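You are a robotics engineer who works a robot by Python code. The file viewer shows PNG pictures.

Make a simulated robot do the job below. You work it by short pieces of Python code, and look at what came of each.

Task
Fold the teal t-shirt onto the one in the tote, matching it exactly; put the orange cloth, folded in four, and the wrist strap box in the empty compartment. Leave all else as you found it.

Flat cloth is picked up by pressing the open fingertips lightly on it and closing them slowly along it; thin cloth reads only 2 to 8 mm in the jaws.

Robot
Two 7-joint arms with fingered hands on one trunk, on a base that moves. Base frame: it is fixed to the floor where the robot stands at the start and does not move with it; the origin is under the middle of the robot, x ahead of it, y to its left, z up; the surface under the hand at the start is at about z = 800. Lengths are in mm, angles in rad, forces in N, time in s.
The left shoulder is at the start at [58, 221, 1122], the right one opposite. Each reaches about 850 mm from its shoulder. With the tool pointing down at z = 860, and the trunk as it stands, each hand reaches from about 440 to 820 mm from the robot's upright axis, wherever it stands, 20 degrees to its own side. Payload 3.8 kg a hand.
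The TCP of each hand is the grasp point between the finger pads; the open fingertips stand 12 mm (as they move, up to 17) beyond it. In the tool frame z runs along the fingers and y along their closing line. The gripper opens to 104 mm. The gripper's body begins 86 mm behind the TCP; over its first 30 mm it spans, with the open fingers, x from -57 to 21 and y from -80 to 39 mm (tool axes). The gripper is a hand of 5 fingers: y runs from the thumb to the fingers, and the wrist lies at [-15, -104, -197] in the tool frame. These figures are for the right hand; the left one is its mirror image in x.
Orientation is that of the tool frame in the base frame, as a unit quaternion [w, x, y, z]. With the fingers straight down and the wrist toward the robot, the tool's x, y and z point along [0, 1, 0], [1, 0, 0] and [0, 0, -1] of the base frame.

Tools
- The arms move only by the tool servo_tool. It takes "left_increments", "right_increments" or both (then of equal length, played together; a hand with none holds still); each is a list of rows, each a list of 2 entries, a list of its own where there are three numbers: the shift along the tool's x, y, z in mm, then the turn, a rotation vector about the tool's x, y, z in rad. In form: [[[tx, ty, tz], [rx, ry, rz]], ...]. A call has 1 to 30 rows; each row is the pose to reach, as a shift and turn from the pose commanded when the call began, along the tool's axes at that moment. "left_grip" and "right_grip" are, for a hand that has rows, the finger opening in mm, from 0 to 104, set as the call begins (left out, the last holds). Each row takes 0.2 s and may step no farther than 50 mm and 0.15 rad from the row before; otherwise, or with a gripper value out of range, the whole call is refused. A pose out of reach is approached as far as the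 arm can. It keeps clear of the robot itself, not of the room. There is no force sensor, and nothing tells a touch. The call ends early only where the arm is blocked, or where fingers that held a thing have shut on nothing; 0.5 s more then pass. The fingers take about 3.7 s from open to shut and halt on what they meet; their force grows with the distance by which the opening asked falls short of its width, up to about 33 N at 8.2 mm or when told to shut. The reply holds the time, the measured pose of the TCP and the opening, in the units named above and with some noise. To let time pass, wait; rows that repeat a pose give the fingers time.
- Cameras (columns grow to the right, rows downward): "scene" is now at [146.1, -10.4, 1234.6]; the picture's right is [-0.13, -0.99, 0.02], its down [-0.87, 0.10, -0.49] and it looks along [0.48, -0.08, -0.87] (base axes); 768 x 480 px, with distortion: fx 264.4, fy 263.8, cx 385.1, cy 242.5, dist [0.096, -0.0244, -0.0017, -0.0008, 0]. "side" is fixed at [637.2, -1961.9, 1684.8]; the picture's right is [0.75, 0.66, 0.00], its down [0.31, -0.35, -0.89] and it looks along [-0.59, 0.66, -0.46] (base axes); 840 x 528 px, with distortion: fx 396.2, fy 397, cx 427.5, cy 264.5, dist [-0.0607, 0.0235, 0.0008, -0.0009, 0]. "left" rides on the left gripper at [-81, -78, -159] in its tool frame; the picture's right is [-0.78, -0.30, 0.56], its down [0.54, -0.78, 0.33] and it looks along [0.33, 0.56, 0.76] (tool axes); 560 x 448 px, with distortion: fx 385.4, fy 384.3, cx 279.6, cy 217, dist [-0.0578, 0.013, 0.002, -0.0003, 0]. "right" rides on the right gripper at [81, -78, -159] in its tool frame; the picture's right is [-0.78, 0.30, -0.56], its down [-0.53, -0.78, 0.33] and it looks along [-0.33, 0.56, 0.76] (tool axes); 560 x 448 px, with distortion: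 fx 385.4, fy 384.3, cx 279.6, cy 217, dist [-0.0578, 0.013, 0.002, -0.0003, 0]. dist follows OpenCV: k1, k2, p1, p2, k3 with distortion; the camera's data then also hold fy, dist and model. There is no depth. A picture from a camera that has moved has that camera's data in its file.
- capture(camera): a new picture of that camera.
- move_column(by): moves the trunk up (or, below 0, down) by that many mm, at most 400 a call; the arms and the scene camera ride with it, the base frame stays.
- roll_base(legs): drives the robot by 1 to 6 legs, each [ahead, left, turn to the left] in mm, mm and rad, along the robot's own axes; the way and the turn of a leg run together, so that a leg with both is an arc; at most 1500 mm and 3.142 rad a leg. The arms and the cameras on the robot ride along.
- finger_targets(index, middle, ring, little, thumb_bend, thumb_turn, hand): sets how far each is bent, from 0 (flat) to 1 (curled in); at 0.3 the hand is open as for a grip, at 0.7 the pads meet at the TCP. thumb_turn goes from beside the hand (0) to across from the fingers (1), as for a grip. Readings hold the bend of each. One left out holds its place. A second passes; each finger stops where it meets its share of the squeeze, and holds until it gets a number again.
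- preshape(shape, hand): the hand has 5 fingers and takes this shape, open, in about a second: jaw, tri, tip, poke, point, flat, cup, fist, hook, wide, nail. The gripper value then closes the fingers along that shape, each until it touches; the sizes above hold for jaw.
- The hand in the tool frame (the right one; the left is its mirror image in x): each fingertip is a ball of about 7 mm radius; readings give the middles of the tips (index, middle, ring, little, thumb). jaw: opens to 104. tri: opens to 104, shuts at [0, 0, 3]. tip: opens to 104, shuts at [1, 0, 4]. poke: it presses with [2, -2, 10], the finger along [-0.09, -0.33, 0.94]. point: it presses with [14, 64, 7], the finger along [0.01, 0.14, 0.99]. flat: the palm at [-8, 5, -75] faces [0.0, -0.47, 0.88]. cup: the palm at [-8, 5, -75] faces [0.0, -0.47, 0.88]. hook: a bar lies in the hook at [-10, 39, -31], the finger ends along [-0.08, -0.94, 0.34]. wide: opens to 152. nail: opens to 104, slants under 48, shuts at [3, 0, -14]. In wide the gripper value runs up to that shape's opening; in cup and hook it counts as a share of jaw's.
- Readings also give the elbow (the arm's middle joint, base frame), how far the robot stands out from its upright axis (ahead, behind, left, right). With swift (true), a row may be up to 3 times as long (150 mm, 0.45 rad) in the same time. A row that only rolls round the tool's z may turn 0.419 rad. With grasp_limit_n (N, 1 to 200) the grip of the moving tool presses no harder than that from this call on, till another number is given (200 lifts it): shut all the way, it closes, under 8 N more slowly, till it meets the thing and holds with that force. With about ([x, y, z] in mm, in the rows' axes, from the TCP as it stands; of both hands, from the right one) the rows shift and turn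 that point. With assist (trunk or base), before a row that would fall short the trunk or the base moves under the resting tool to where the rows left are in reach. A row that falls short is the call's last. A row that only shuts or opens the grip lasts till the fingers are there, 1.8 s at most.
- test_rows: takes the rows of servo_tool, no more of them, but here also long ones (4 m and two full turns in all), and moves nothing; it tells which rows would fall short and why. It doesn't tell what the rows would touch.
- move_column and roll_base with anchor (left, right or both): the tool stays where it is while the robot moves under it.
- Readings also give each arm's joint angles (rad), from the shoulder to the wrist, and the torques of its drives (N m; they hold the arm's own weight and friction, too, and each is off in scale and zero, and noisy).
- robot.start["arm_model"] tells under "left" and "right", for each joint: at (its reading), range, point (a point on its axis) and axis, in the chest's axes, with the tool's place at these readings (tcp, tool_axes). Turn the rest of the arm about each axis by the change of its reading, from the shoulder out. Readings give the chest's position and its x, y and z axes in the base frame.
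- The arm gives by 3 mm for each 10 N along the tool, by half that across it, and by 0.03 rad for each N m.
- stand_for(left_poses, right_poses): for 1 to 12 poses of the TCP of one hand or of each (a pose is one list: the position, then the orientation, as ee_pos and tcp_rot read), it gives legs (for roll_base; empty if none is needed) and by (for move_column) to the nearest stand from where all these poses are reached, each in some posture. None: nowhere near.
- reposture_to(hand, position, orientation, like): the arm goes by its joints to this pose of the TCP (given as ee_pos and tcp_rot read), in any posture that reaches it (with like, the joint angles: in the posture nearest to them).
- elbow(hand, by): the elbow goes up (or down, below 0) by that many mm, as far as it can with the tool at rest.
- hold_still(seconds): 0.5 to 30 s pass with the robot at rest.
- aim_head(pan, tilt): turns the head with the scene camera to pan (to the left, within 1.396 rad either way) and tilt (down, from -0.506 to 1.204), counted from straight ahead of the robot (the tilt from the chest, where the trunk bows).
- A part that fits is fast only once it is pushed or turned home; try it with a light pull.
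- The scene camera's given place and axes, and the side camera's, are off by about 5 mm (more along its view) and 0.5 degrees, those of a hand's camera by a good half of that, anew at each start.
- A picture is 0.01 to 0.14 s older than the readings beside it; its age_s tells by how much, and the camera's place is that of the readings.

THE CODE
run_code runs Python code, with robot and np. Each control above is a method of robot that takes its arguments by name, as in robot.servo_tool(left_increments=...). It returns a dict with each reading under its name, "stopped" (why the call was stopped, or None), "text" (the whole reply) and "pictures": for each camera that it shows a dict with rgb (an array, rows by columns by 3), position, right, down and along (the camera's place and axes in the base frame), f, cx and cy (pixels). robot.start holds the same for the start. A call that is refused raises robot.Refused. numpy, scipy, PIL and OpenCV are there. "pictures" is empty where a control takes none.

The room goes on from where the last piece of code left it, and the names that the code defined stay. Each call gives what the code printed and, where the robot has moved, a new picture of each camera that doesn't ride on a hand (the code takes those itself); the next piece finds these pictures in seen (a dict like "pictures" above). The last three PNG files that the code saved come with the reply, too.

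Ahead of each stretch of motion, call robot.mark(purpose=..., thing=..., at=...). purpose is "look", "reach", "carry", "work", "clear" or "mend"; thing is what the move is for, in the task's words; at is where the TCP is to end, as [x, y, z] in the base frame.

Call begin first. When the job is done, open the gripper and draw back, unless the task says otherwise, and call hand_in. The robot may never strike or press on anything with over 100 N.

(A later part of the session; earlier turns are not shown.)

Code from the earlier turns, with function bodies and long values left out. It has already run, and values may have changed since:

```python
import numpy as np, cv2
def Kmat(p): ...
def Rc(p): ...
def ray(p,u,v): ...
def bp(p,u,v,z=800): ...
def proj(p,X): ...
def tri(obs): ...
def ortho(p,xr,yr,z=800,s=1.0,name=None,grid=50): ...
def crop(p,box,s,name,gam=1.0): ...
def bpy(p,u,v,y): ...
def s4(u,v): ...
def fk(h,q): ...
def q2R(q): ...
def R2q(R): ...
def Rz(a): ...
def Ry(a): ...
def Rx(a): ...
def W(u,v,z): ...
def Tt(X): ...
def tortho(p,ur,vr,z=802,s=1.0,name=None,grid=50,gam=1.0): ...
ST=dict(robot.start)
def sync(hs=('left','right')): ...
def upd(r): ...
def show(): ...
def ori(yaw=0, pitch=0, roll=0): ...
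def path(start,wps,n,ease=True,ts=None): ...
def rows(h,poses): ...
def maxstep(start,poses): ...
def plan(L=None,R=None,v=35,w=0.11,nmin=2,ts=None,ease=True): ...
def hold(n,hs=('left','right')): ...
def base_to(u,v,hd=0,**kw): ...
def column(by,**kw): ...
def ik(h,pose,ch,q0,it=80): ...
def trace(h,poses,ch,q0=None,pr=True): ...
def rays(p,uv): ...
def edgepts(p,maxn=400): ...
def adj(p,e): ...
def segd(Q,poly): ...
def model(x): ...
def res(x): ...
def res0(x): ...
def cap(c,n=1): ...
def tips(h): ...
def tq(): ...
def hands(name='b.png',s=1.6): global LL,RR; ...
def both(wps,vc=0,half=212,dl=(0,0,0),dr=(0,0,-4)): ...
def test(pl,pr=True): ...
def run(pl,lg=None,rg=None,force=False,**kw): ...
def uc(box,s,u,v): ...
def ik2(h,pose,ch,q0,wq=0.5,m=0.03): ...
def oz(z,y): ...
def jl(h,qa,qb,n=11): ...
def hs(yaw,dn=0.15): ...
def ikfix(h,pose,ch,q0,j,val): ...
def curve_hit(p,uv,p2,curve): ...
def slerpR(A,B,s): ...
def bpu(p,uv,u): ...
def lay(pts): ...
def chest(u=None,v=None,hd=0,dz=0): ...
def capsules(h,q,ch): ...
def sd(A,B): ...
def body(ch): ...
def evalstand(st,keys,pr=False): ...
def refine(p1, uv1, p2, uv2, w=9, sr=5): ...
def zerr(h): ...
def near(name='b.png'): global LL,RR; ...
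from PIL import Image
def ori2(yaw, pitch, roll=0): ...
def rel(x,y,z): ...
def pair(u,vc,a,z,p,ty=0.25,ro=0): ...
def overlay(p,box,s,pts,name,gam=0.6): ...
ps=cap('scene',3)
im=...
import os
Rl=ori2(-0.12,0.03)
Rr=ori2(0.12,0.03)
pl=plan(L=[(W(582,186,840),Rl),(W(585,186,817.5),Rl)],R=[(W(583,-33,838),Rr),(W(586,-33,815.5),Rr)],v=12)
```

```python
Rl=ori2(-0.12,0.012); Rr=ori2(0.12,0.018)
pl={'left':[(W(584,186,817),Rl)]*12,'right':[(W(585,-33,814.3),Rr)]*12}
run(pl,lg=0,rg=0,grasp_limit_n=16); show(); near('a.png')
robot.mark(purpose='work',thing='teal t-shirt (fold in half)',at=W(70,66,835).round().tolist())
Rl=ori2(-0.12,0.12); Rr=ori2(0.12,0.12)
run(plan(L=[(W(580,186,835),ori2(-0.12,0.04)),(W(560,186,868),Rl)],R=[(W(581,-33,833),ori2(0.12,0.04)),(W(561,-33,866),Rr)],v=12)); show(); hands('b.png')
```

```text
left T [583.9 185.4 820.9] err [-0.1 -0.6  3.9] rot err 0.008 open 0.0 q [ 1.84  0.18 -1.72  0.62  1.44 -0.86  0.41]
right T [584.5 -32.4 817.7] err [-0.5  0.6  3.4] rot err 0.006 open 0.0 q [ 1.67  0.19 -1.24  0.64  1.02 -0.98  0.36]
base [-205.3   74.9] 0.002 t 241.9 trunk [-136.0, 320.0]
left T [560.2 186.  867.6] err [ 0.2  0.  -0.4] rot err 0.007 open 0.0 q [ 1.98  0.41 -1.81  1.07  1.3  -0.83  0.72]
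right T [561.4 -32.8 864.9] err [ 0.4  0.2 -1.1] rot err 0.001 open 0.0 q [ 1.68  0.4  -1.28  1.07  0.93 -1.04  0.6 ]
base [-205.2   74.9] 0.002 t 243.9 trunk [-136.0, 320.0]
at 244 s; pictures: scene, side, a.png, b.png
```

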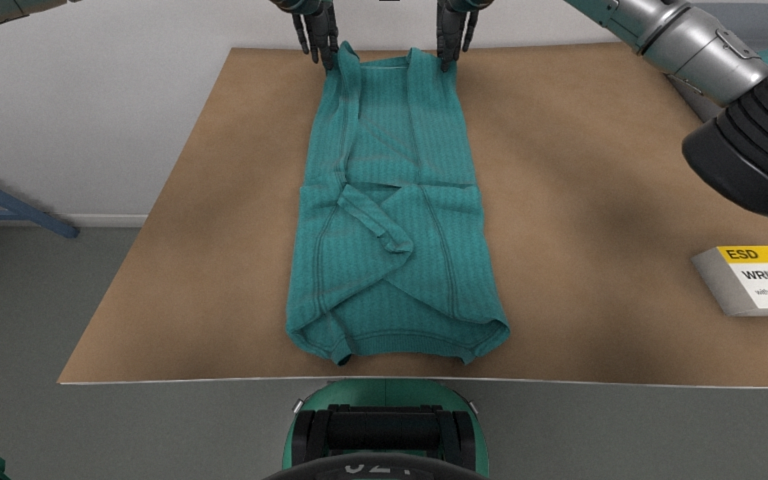

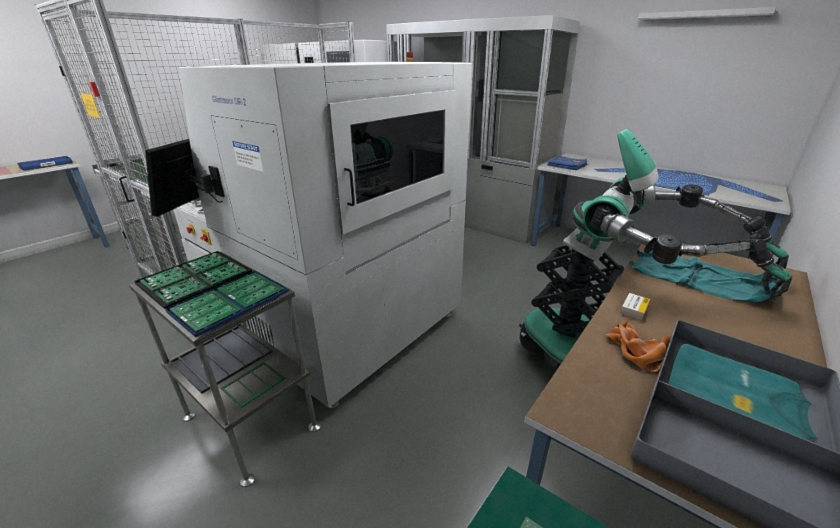

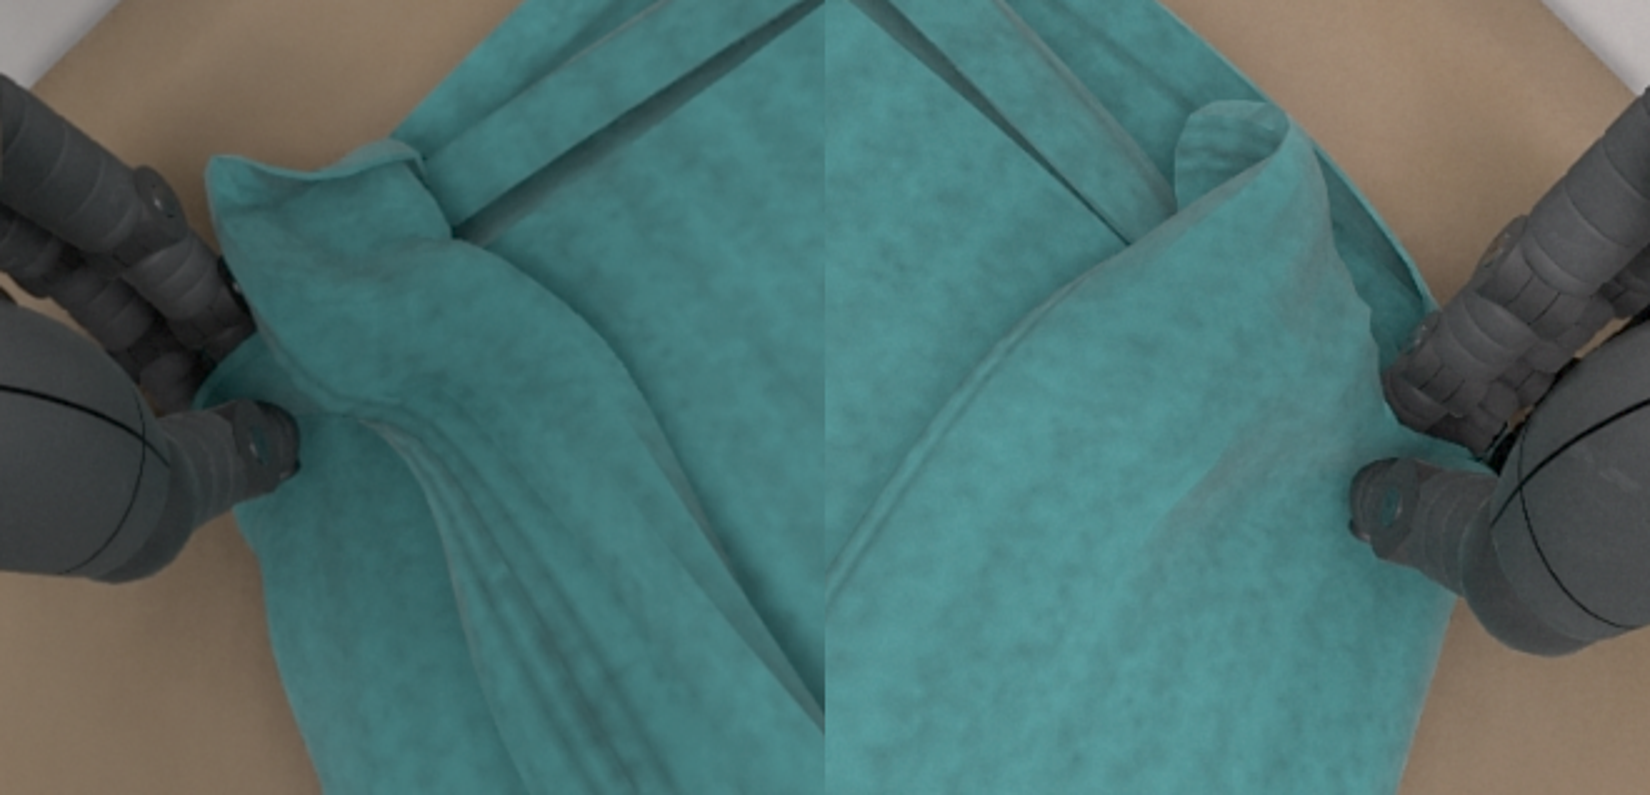

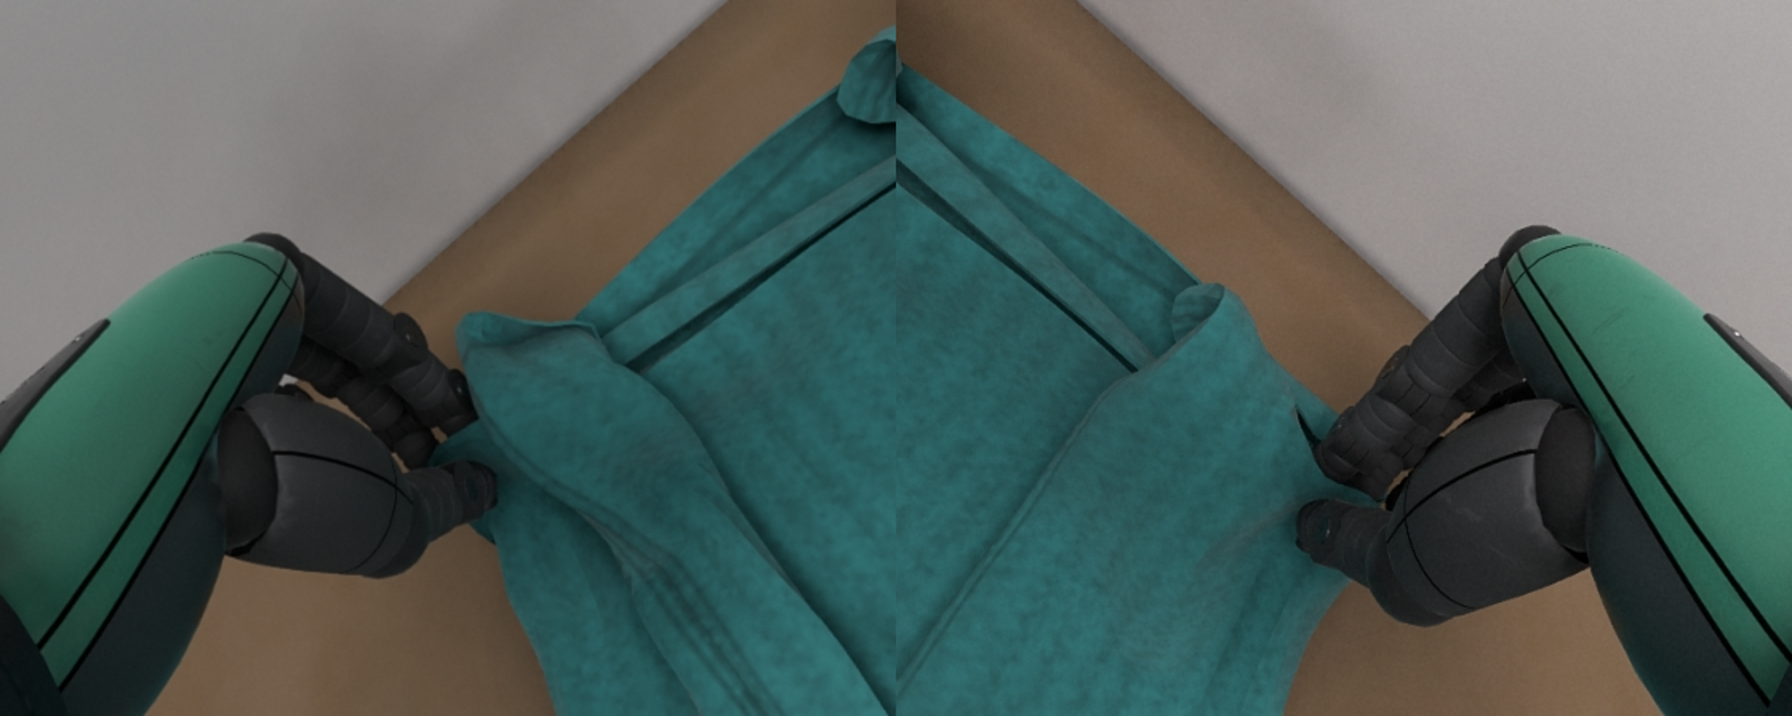

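```python
pd=cap('side',8)
tortho(pd,(250,720),(-900,-460),823,2,'a.png',grid=50,gam=0.7)
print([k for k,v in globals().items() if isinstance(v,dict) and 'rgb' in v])
for k,v in list(globals().items()):
    if isinstance(v,dict) and 'rgb' in v: print(k,v['rgb'].shape,Tt(np.array(v['position'])).round(),np.round(v['along'],2))
```

```text
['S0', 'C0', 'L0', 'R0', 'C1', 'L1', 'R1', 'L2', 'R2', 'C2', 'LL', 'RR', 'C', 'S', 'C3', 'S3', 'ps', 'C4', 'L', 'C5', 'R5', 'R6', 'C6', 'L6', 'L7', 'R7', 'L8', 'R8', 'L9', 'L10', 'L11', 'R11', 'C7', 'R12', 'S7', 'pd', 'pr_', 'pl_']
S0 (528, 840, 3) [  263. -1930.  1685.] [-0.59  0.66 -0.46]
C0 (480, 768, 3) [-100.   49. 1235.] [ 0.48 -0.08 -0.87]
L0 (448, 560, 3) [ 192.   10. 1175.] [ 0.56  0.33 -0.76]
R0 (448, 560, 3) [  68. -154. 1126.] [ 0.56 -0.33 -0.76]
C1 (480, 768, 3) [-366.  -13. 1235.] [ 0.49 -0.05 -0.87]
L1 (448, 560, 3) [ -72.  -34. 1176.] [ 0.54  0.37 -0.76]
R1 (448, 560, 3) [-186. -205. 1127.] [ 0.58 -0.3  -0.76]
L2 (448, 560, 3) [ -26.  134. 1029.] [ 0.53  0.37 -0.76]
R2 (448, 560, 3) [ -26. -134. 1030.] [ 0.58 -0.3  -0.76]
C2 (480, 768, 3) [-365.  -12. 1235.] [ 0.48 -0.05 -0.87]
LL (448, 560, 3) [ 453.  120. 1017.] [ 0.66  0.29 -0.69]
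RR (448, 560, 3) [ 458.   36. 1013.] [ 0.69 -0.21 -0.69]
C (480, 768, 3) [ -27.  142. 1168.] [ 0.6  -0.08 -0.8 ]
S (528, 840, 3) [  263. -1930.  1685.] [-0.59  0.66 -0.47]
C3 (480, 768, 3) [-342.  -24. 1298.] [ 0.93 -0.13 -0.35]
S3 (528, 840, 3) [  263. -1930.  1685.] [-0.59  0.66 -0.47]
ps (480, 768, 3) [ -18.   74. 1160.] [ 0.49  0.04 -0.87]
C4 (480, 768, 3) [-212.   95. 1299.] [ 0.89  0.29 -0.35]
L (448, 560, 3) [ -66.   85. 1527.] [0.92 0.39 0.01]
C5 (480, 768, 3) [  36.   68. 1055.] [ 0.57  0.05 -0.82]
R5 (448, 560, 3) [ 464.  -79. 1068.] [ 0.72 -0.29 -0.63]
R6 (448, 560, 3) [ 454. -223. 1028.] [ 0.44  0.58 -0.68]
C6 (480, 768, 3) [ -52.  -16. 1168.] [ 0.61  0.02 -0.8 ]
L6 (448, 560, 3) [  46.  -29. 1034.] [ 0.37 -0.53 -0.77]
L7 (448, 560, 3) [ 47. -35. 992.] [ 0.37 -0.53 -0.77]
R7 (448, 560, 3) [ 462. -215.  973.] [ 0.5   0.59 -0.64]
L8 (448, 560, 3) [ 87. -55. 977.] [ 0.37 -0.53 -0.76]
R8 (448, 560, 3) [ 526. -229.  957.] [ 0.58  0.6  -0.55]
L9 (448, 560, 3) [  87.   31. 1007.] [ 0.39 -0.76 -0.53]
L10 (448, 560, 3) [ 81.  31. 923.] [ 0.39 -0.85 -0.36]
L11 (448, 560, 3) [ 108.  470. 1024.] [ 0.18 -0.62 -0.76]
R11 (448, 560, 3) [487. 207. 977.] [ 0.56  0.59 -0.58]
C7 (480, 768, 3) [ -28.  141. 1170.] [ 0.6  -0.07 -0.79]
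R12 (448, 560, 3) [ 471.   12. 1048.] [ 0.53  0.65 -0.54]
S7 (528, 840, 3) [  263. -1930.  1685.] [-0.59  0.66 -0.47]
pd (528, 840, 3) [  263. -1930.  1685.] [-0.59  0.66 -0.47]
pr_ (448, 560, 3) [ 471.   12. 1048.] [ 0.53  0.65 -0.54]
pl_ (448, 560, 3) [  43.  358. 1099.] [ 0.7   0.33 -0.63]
at 244 s; pictures: a.png
```

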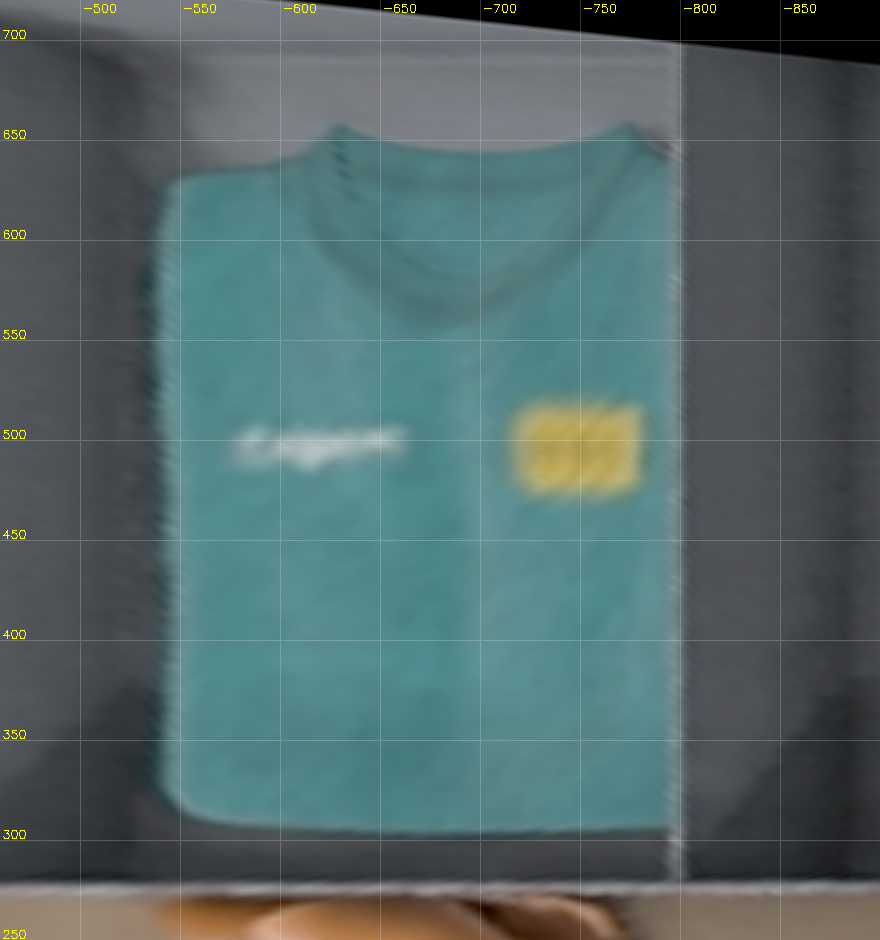

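```python
for st,k in [((-205,75,0,-70),pair(360,73,110,1085,0.7,0.12)),((-205,75,0,0),pair(360,73,110,1155,0.7,0.12)),((-500,66,0,0),pair(360,73,110,1155,0.7,0.12)),((-500,66,0,0),pair(100,68,110,835,0.8,0.12))]:
    print(st,round(evalstand(st,[k],True)))
def two(u,vc,a,z,p,ty=0.12,du=0,dz=2):
    return (W(u+du/2,vc+a,z+dz/2),ori2(-ty,p)),(W(u-du/2,vc-a,z-dz/2),ori2(ty,p))
def go(keys,v=30,w=0.11,**kw):
    ks=[two(*k) for k in keys]
    return run(plan(L=[k[0] for k in ks],R=[k[1] for k in ks],v=v,w=w),**kw)
def elb(): print('elbows',Tt(np.array(ST['left_elbow'])).round(),Tt(np.array(ST['right_elbow'])).round())
go([(520,76,110,950,0.3),(450,75,110,1050,0.5),(372,74,110,1095,0.7)],v=26)
show(); elb(); hands('b.png')
```

```text
[('left', [1.56, 0.82, -0.8, 2.29, 0.53, -1.49, 0.99], 0, 93, 139), ('right', [1.55, 0.84, -0.79, 2.3, 0.54, -1.48, 0.99], 0, 95, 139)] 48
(-205, 75, 0, -70) 43
[('left', [1.44, 0.82, -0.86, 2.21, 0.49, -1.39, 0.99], 0, 136, 221), ('right', [1.43, 0.83, -0.86, 2.21, 0.5, -1.38, 0.99], 0, 138, 222)] 48
(-205, 75, 0, 0) 48
[('left', [1.76, 0.14, -0.97, 0.56, 0.66, -0.6, 0.38], 0, 211, 291), ('right', [1.77, 0.11, -0.97, 0.53, 0.64, -0.59, 0.4], 0, 206, 294)] 48
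(-500, 66, 0, 0) 37
[('left', [0.71, 0.78, -1.07, 1.92, -0.62, -0.85, 1.54], 0, 218, 82), ('right', [0.72, 0.78, -1.08, 1.91, -0.62, -0.86, 1.54], 0, 217, 81)] 49
(-500, 66, 0, 0) 49
left T [ 372.1  185.  1095.8] err [ 0.1  1.  -0.2] rot err 0.006 open 0.0 q [ 2.41  0.98 -1.71  2.22  0.74 -1.15  1.39]
right T [ 372.4  -35.2 1094.2] err [0.4 0.8 0.2] rot err 0.005 open 0.0 q [ 1.81  0.95 -1.1   2.24  0.63 -1.34  1.13]
base [-205.2   74.9] 0.002 t 249.0 trunk [-136.0, 320.0]
elbows [  37.  525. 1144.] [  72. -365. 1055.]
at 249 s; pictures: scene, side, b.png
```

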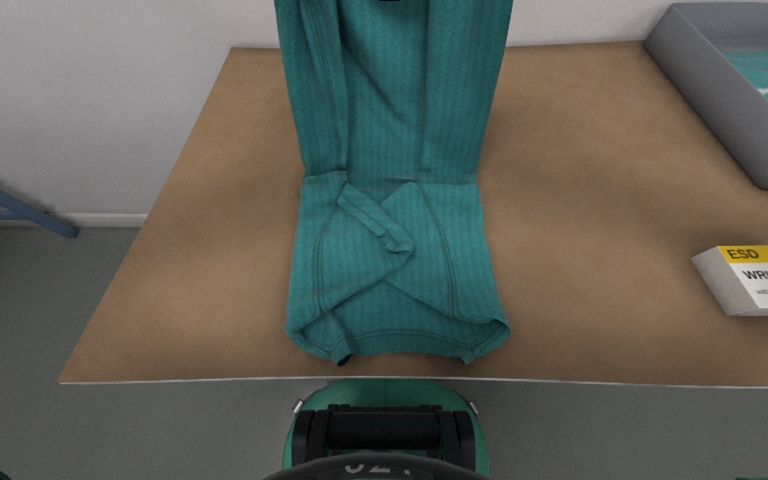

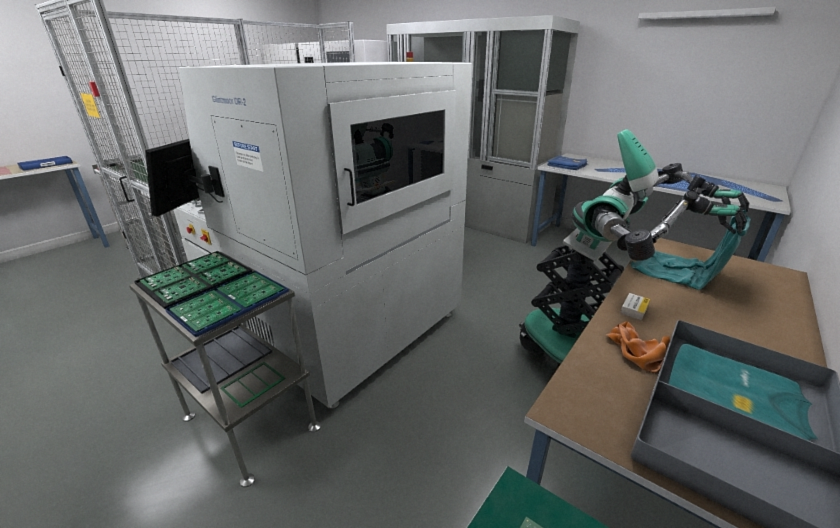

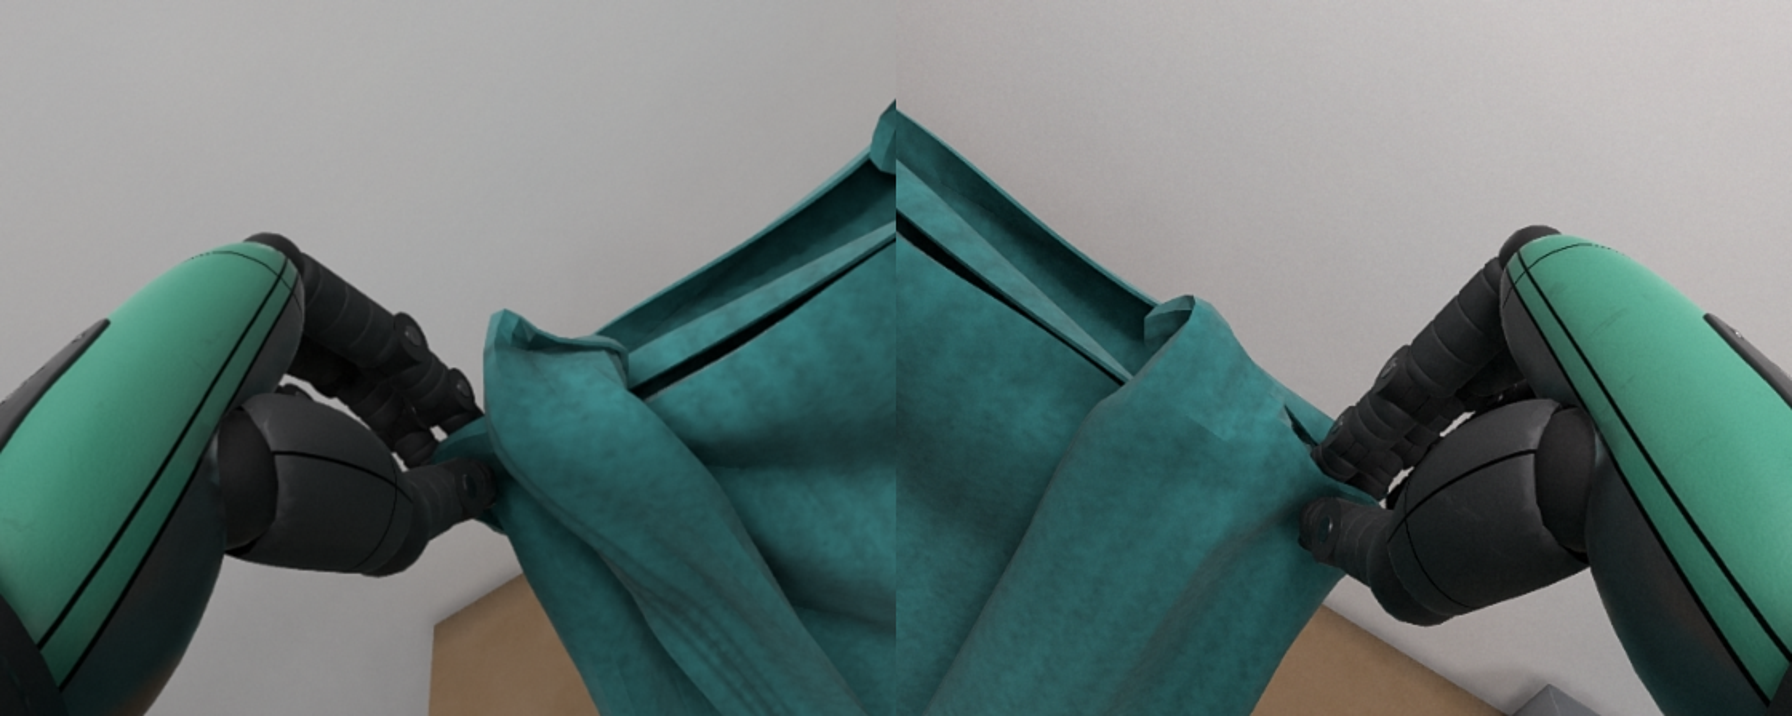

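```python
r=column(70); show(); elb(); print(r['text'][:200])
ps=cap('scene',3); pd=cap('side',3)
crop(pd,(600,150,820,330),5,'a.png',0.7)
tortho(ps,(-50,450),(-150,300),808,2,'b.png',gam=0.8)
```

```text
left T [ 373.6  185.2 1164.3] err [0. 0. 0.] rot err 0.0 open 0.0 q [ 1.47  0.8  -0.89  2.14  0.51 -1.36  0.98]
right T [ 373.2  -35.2 1161.7] err [0. 0. 0.] rot err 0.0 open 0.0 q [ 1.24  0.66 -0.64  2.16  0.39 -1.44  0.79]
base [-205.3   74.9] 0.002 t 250.8 trunk [-206.0, 250.0]
elbows [  65.  493. 1088.] [  75. -307. 1032.]
t: 250.8
left_ee_pos: [609.8, 156.1, 1164.3]
left_tcp_rot: [0.248, 0.682, 0.647, 0.233]
left_opening: 0.0
left_shape: jaw
left_bend: [0.68, 0.7, 0.71, 0.72, 0.7, 1.0]
left_fingertips: [[-6.8, 7.8, 4.4
at 252 s; pictures: scene, side, a.png, b.png
```

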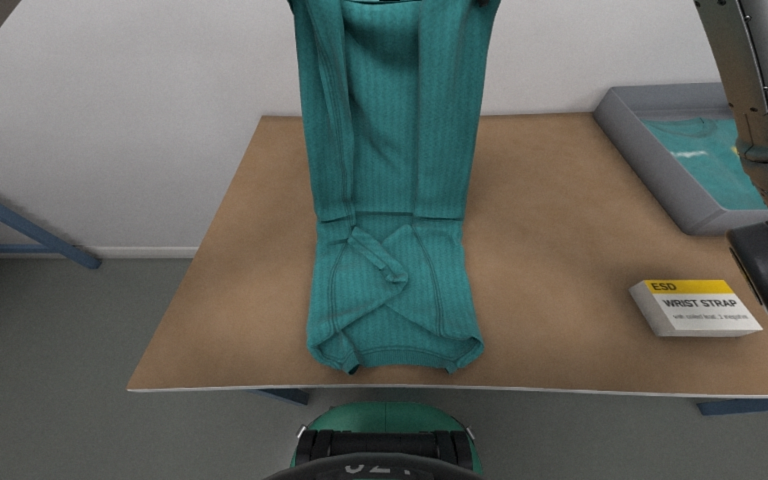

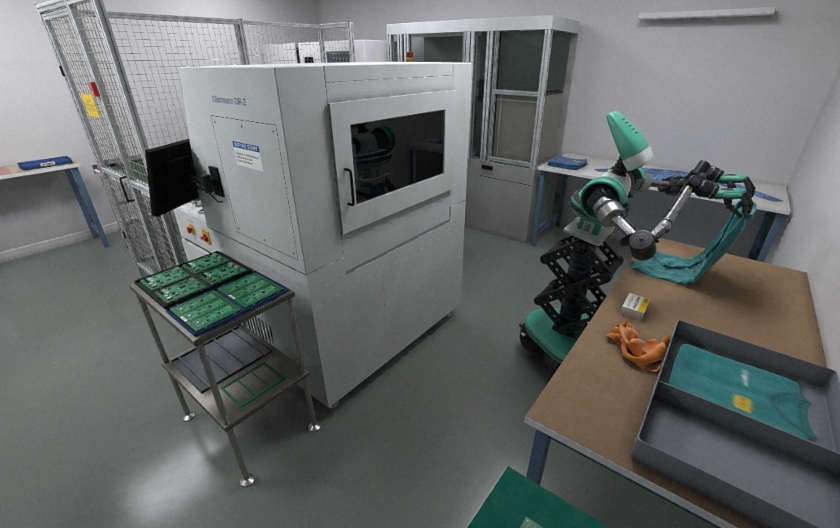

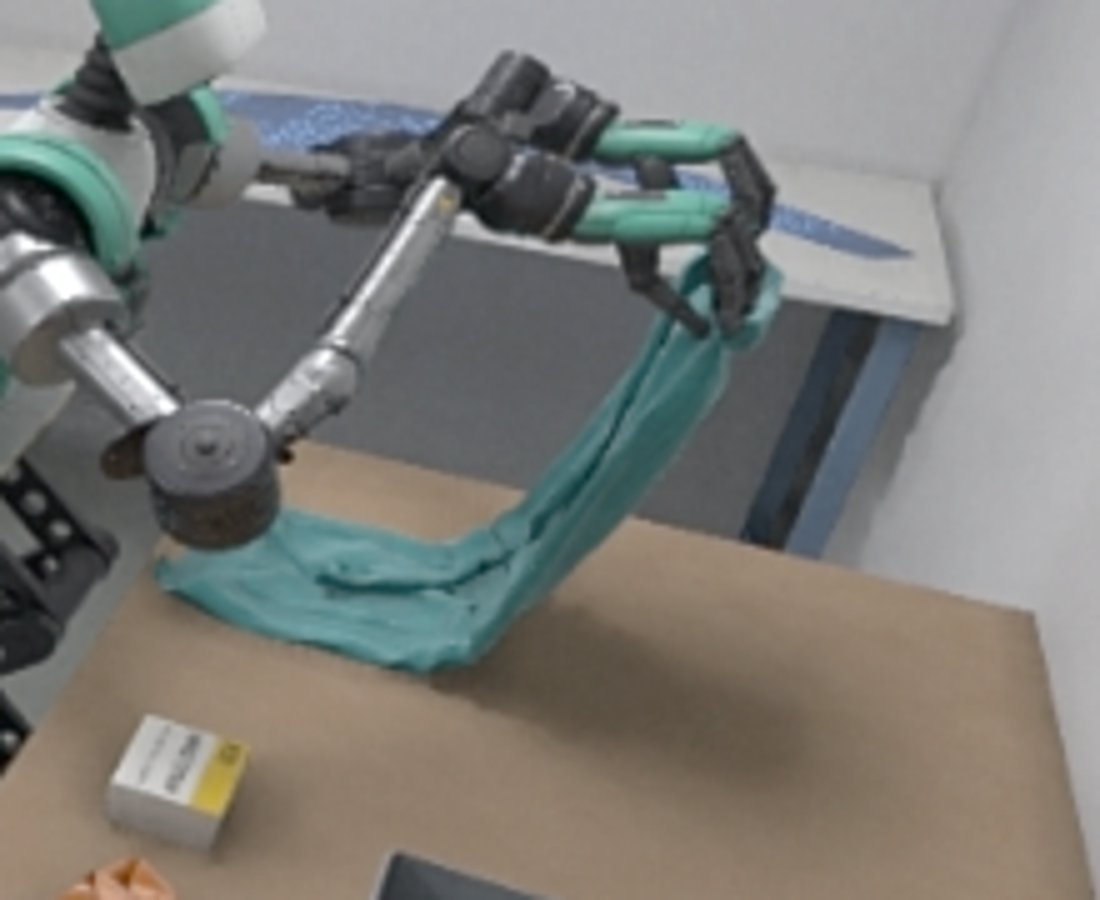

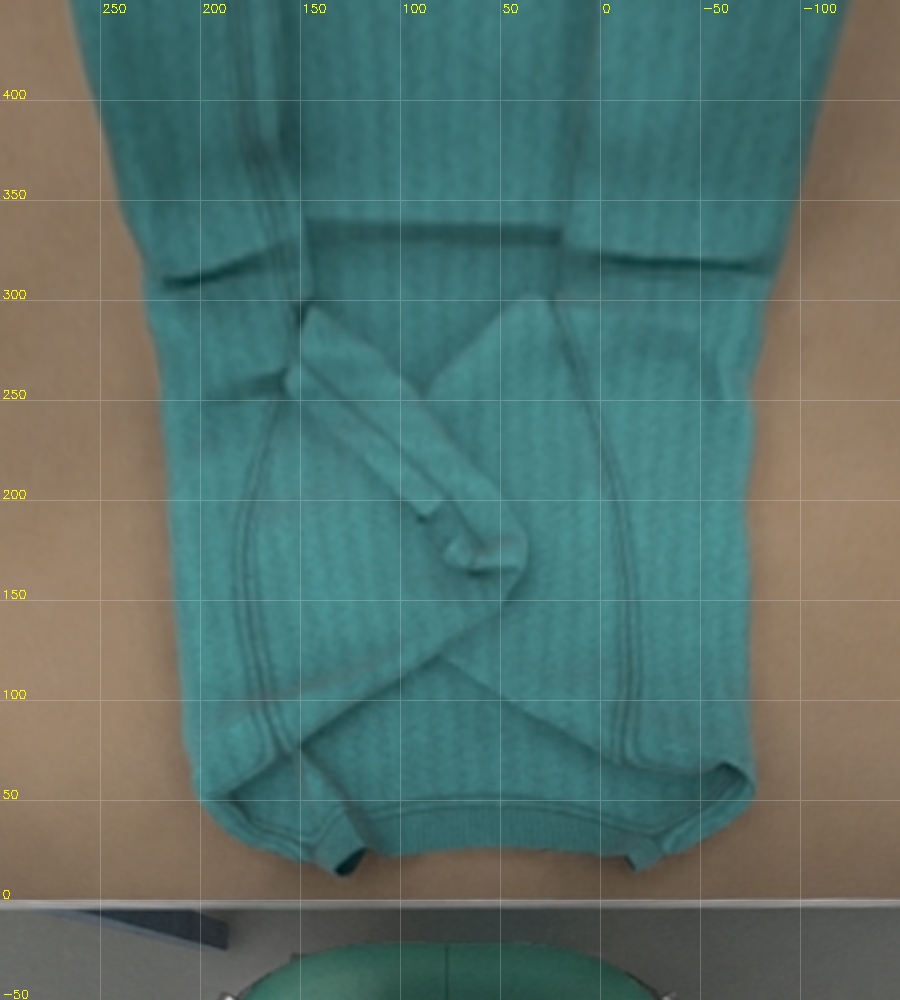

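```python
r=base_to(-490,66,0.0,anchor='both'); show(); elb(); print(r['text'][:300])
```

```text
left T [ 371.5  188.6 1165.3] err [0. 0. 0.] rot err 0.0 open 0.0 q [ 1.81  0.07 -0.93  0.4   0.72 -0.55  0.27]
right T [ 372.8  -31.3 1163.4] err [0. 0. 0.] rot err 0.0 open 0.0 q [ 1.79 -0.   -0.7   0.36  0.51 -0.56  0.22]
base [-495.8   71.4] 0.004 t 258.4 trunk [-207.0, 249.0]
elbows [-147.  286. 1166.] [-145. -131. 1165.]
t: 258.4
left_ee_pos: [607.5, 159.3, 1165.3]
left_tcp_rot: [0.25, 0.68, 0.647, 0.236]
left_opening: 0.0
left_shape: jaw
left_bend: [0.68, 0.7, 0.71, 0.72, 0.7, 1.0]
left_fingertips: [[-6.8, 7.8, 4.4], [11.3, 6.1, 5.1], [27.6, -0.3, 1.4], [43.2, 2.3, -12.4], [-1.2, -7.0, 3.7]]
left_joint angles: [1.8
at 259 s; pictures: scene, side
```

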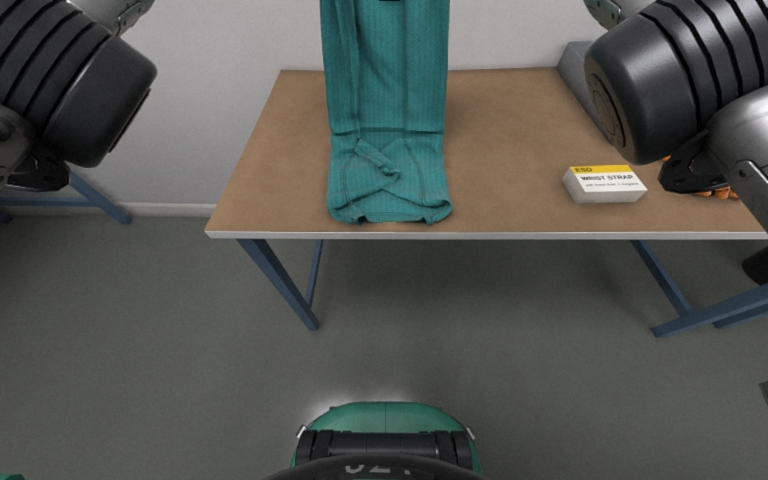

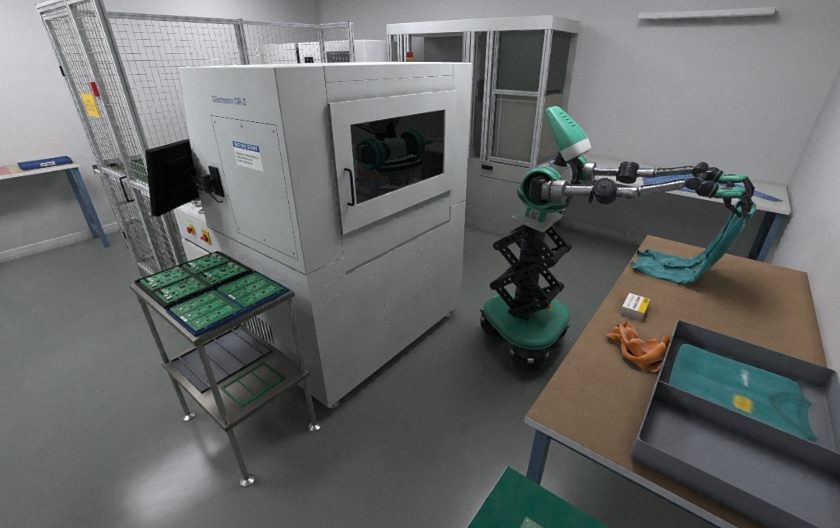

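```python
go([(385,75,110,1085,0.7),(340,73,110,1040,0.75),(240,70,110,960,0.85,0.12,-4),(135,68,110,875,0.95,0.12,-6)],v=26)
show(); elb()
ps=cap('scene',3); pd=cap('side',3)
crop(pd,(600,190,780,320),6,'a.png',0.7)
tortho(ps,(-50,450),(-150,300),825,2,'c.png',gam=0.8); hands('b.png')
```

```text
left T [131.4 178.7 877. ] err [-0.6  0.7  1. ] rot err 0.003 open 0.0 q [ 0.65  0.7  -0.94  1.86 -0.81 -0.76  1.58]
right T [138.  -41.9 873.6] err [-0.   0.1 -0.4] rot err 0.004 open 0.0 q [ 0.57  0.65 -0.84  1.83 -0.82 -0.71  1.52]
base [-495.7   71.3] 0.004 t 264.2 trunk [-207.0, 249.0]
elbows [-312.  459.  924.] [-317. -312.  909.]
at 264 s; pictures: scene, side, a.png, c.png, b.png
```

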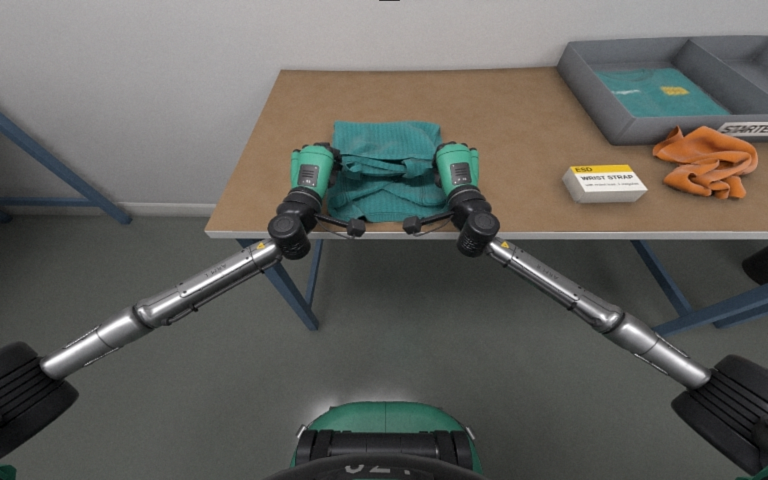

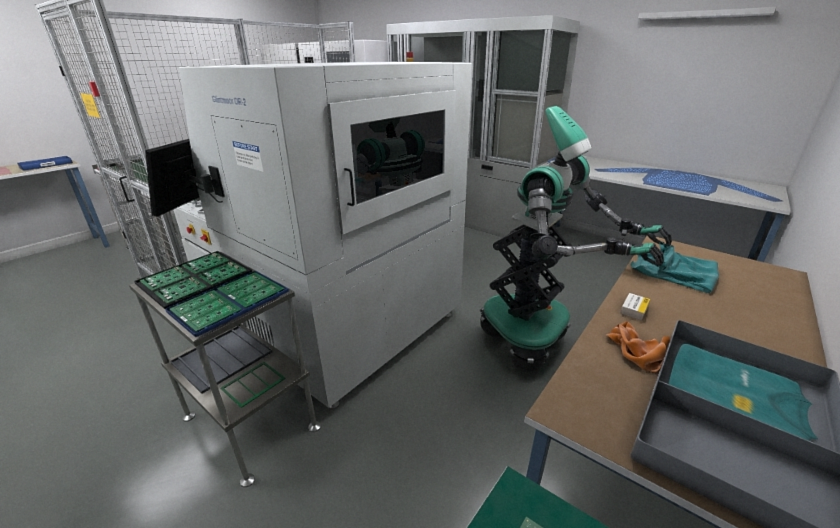

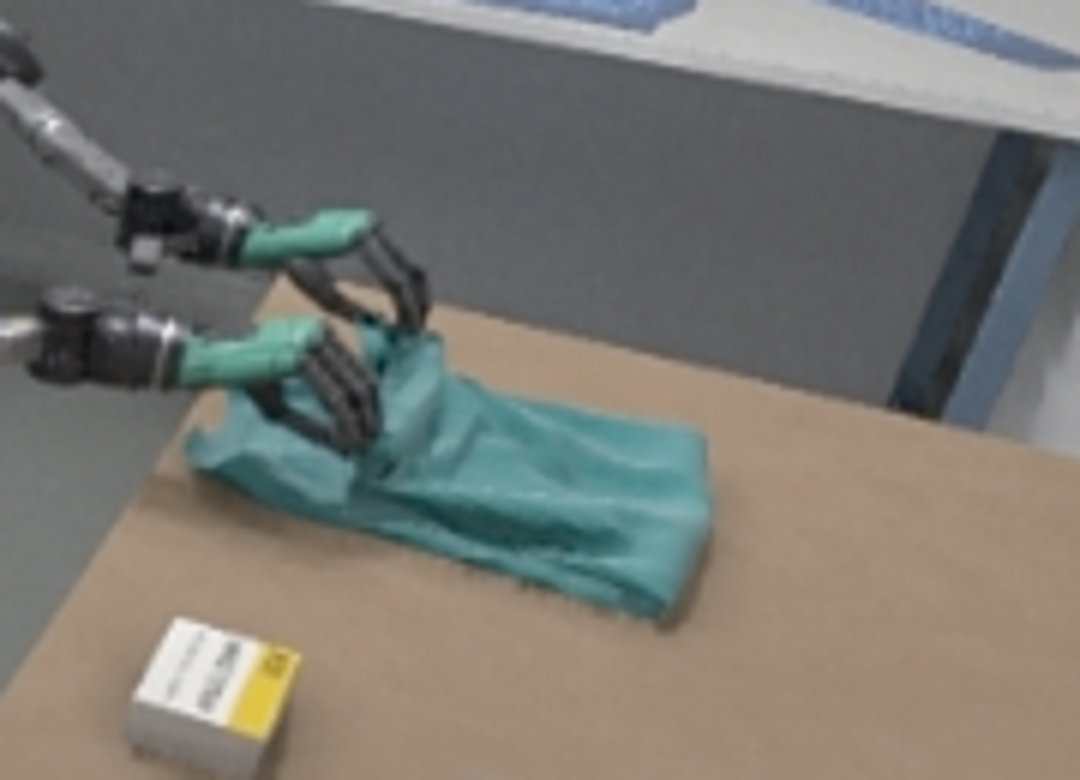

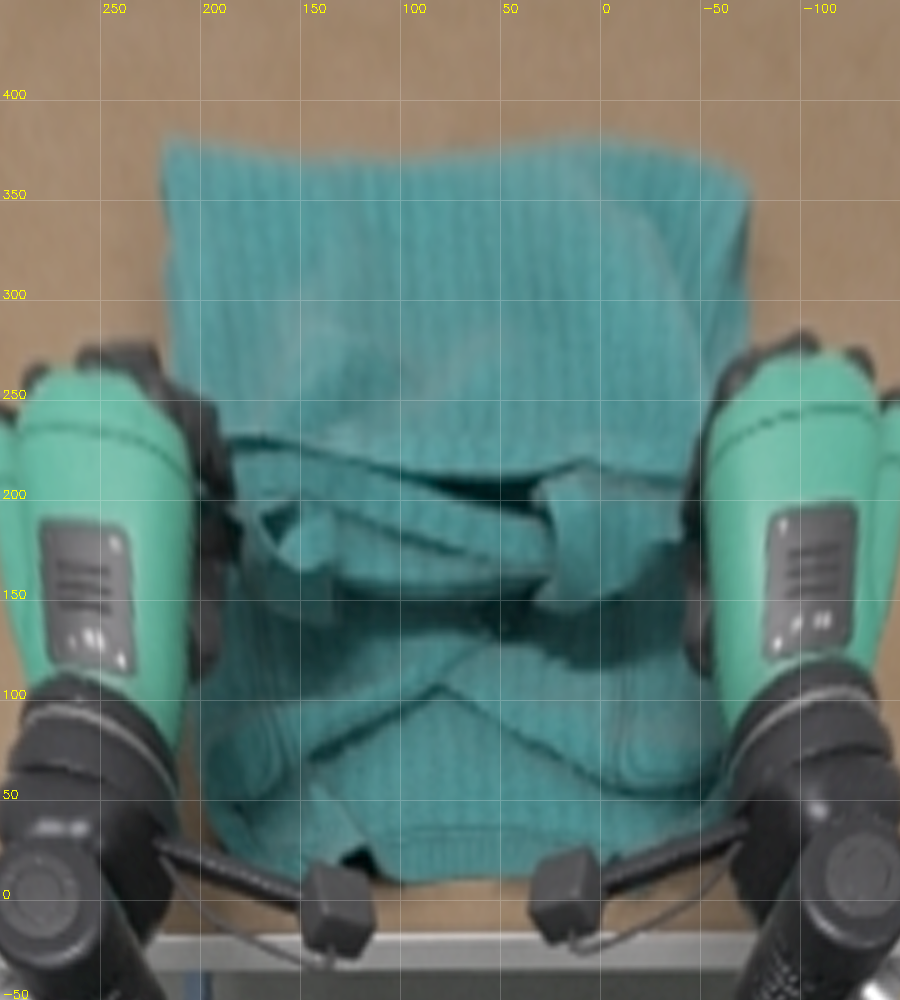

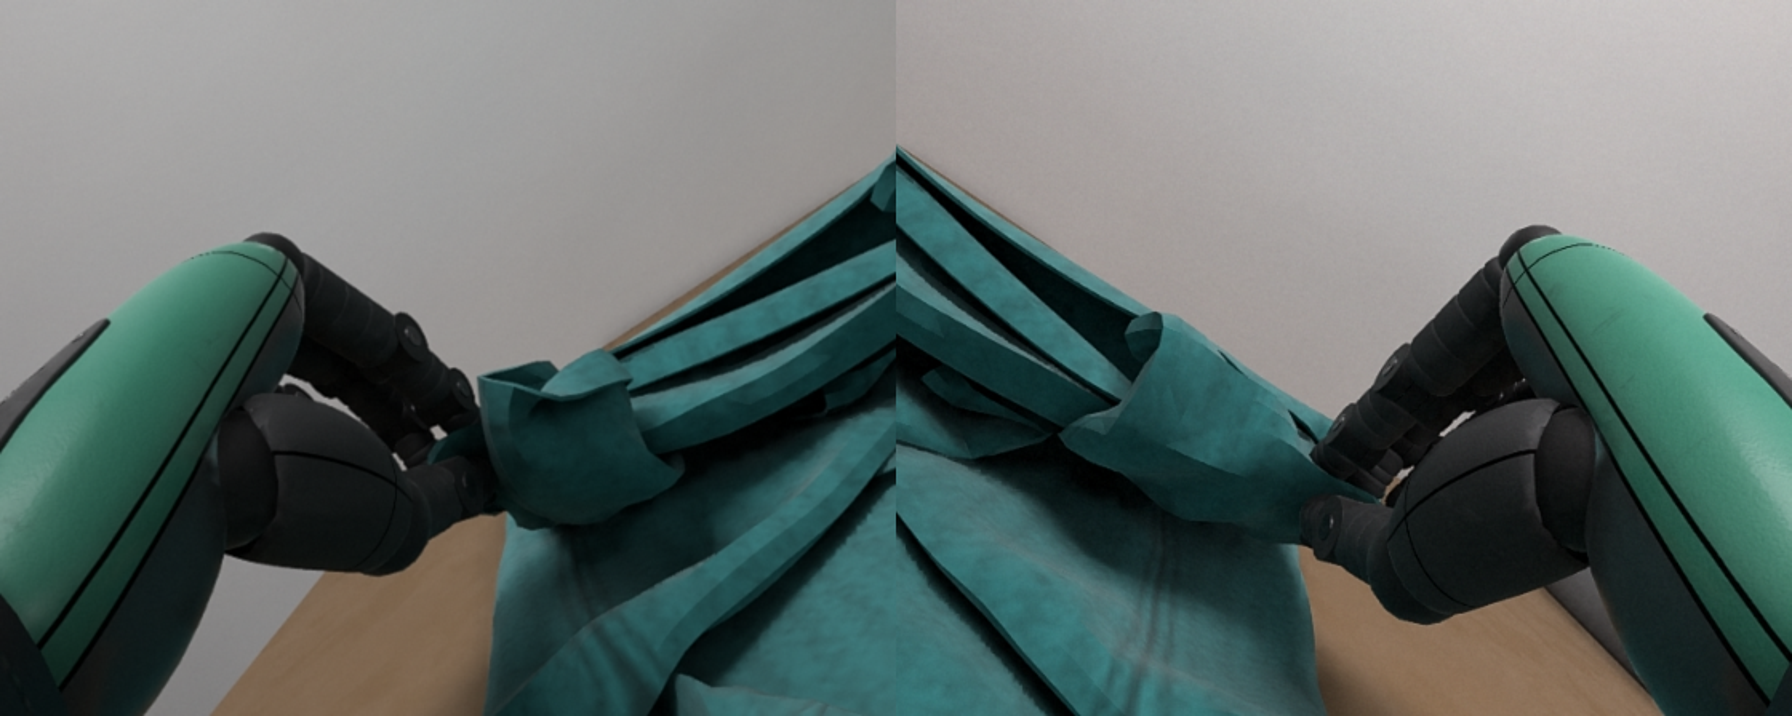

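```python
tortho(pd,(-20,450),(-150,300),825,2,'a.png',gam=0.7)
for (x,y) in [(668,612),(690,570),(712,505),(708,440),(188,455)]:
    uu,vv=uc((600,190),6,x,y); print((x,y),[Tt(bp(pd,uu,vv,z)).round() for z in (806,825,845)])
```

```text
(668, 612) [array([361., -49., 806.]), array([359., -90., 825.]), array([ 357., -133.,  845.])]
(690, 570) [array([369.,  32., 806.]), array([367., -11., 825.]), array([364., -55., 845.])]
(712, 505) [array([374., 162., 806.]), array([371., 117., 825.]), array([369.,  69., 845.])]
(708, 440) [array([362., 293., 806.]), array([360., 244., 825.]), array([357., 194., 845.])]
(188, 455) [array([ 19., -10., 806.]), array([ 24., -52., 825.]), array([ 30., -95., 845.])]
at 264 s; pictures: a.png
```

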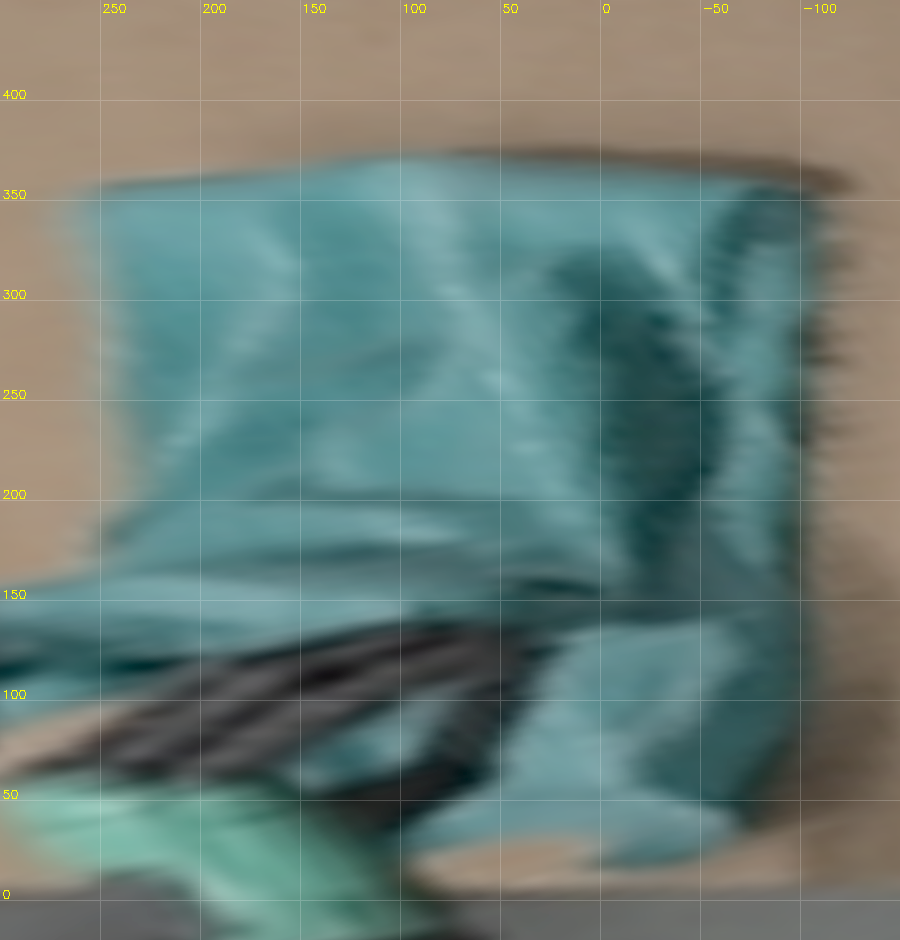

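```python
go([(92,67,110,856,1.15,0.12,-6)],v=14)
robot.mark(purpose='clear',thing='teal t-shirt hem',at=W(40,67,868).round().tolist())
ks=[two(90,67,110,857,1.15,0.12,-6),two(80,67,110,862,1.15,0.12,-6),two(40,67,110,866,1.15,0.12,-6)]
pl=plan(L=[k[0] for k in ks],R=[k[1] for k in ks],v=12,nmin=9,ts=[0,0.25,0.55,1],ease=False)
run(pl,lg=36,rg=36); show(); elb()
ps=cap('scene',3); pd=cap('side',3)
crop(pd,(600,190,780,320),6,'a.png',0.7)
tortho(ps,(-50,450),(-150,300),825,2,'c.png',gam=0.8); hands('b.png')
```

```text
left T [ 36.3 178.7 867.3] err [-0.7  1.7  0.3] rot err 0.007 open 35.1 q [ 0.38  0.8  -0.97  2.03 -1.33 -0.92  1.9 ]
right T [ 43.  -43.1 865.3] err [-0.  -0.1  0.3] rot err 0.004 open 35.5 q [ 0.28  0.74 -0.85  2.   -1.39 -0.85  1.88]
base [-495.8   71.4] 0.004 t 270.4 trunk [-207.0, 249.0]
elbows [-375.  481.  915.] [-386. -334.  900.]
at 270 s; pictures: scene, side, a.png, c.png, b.png
```

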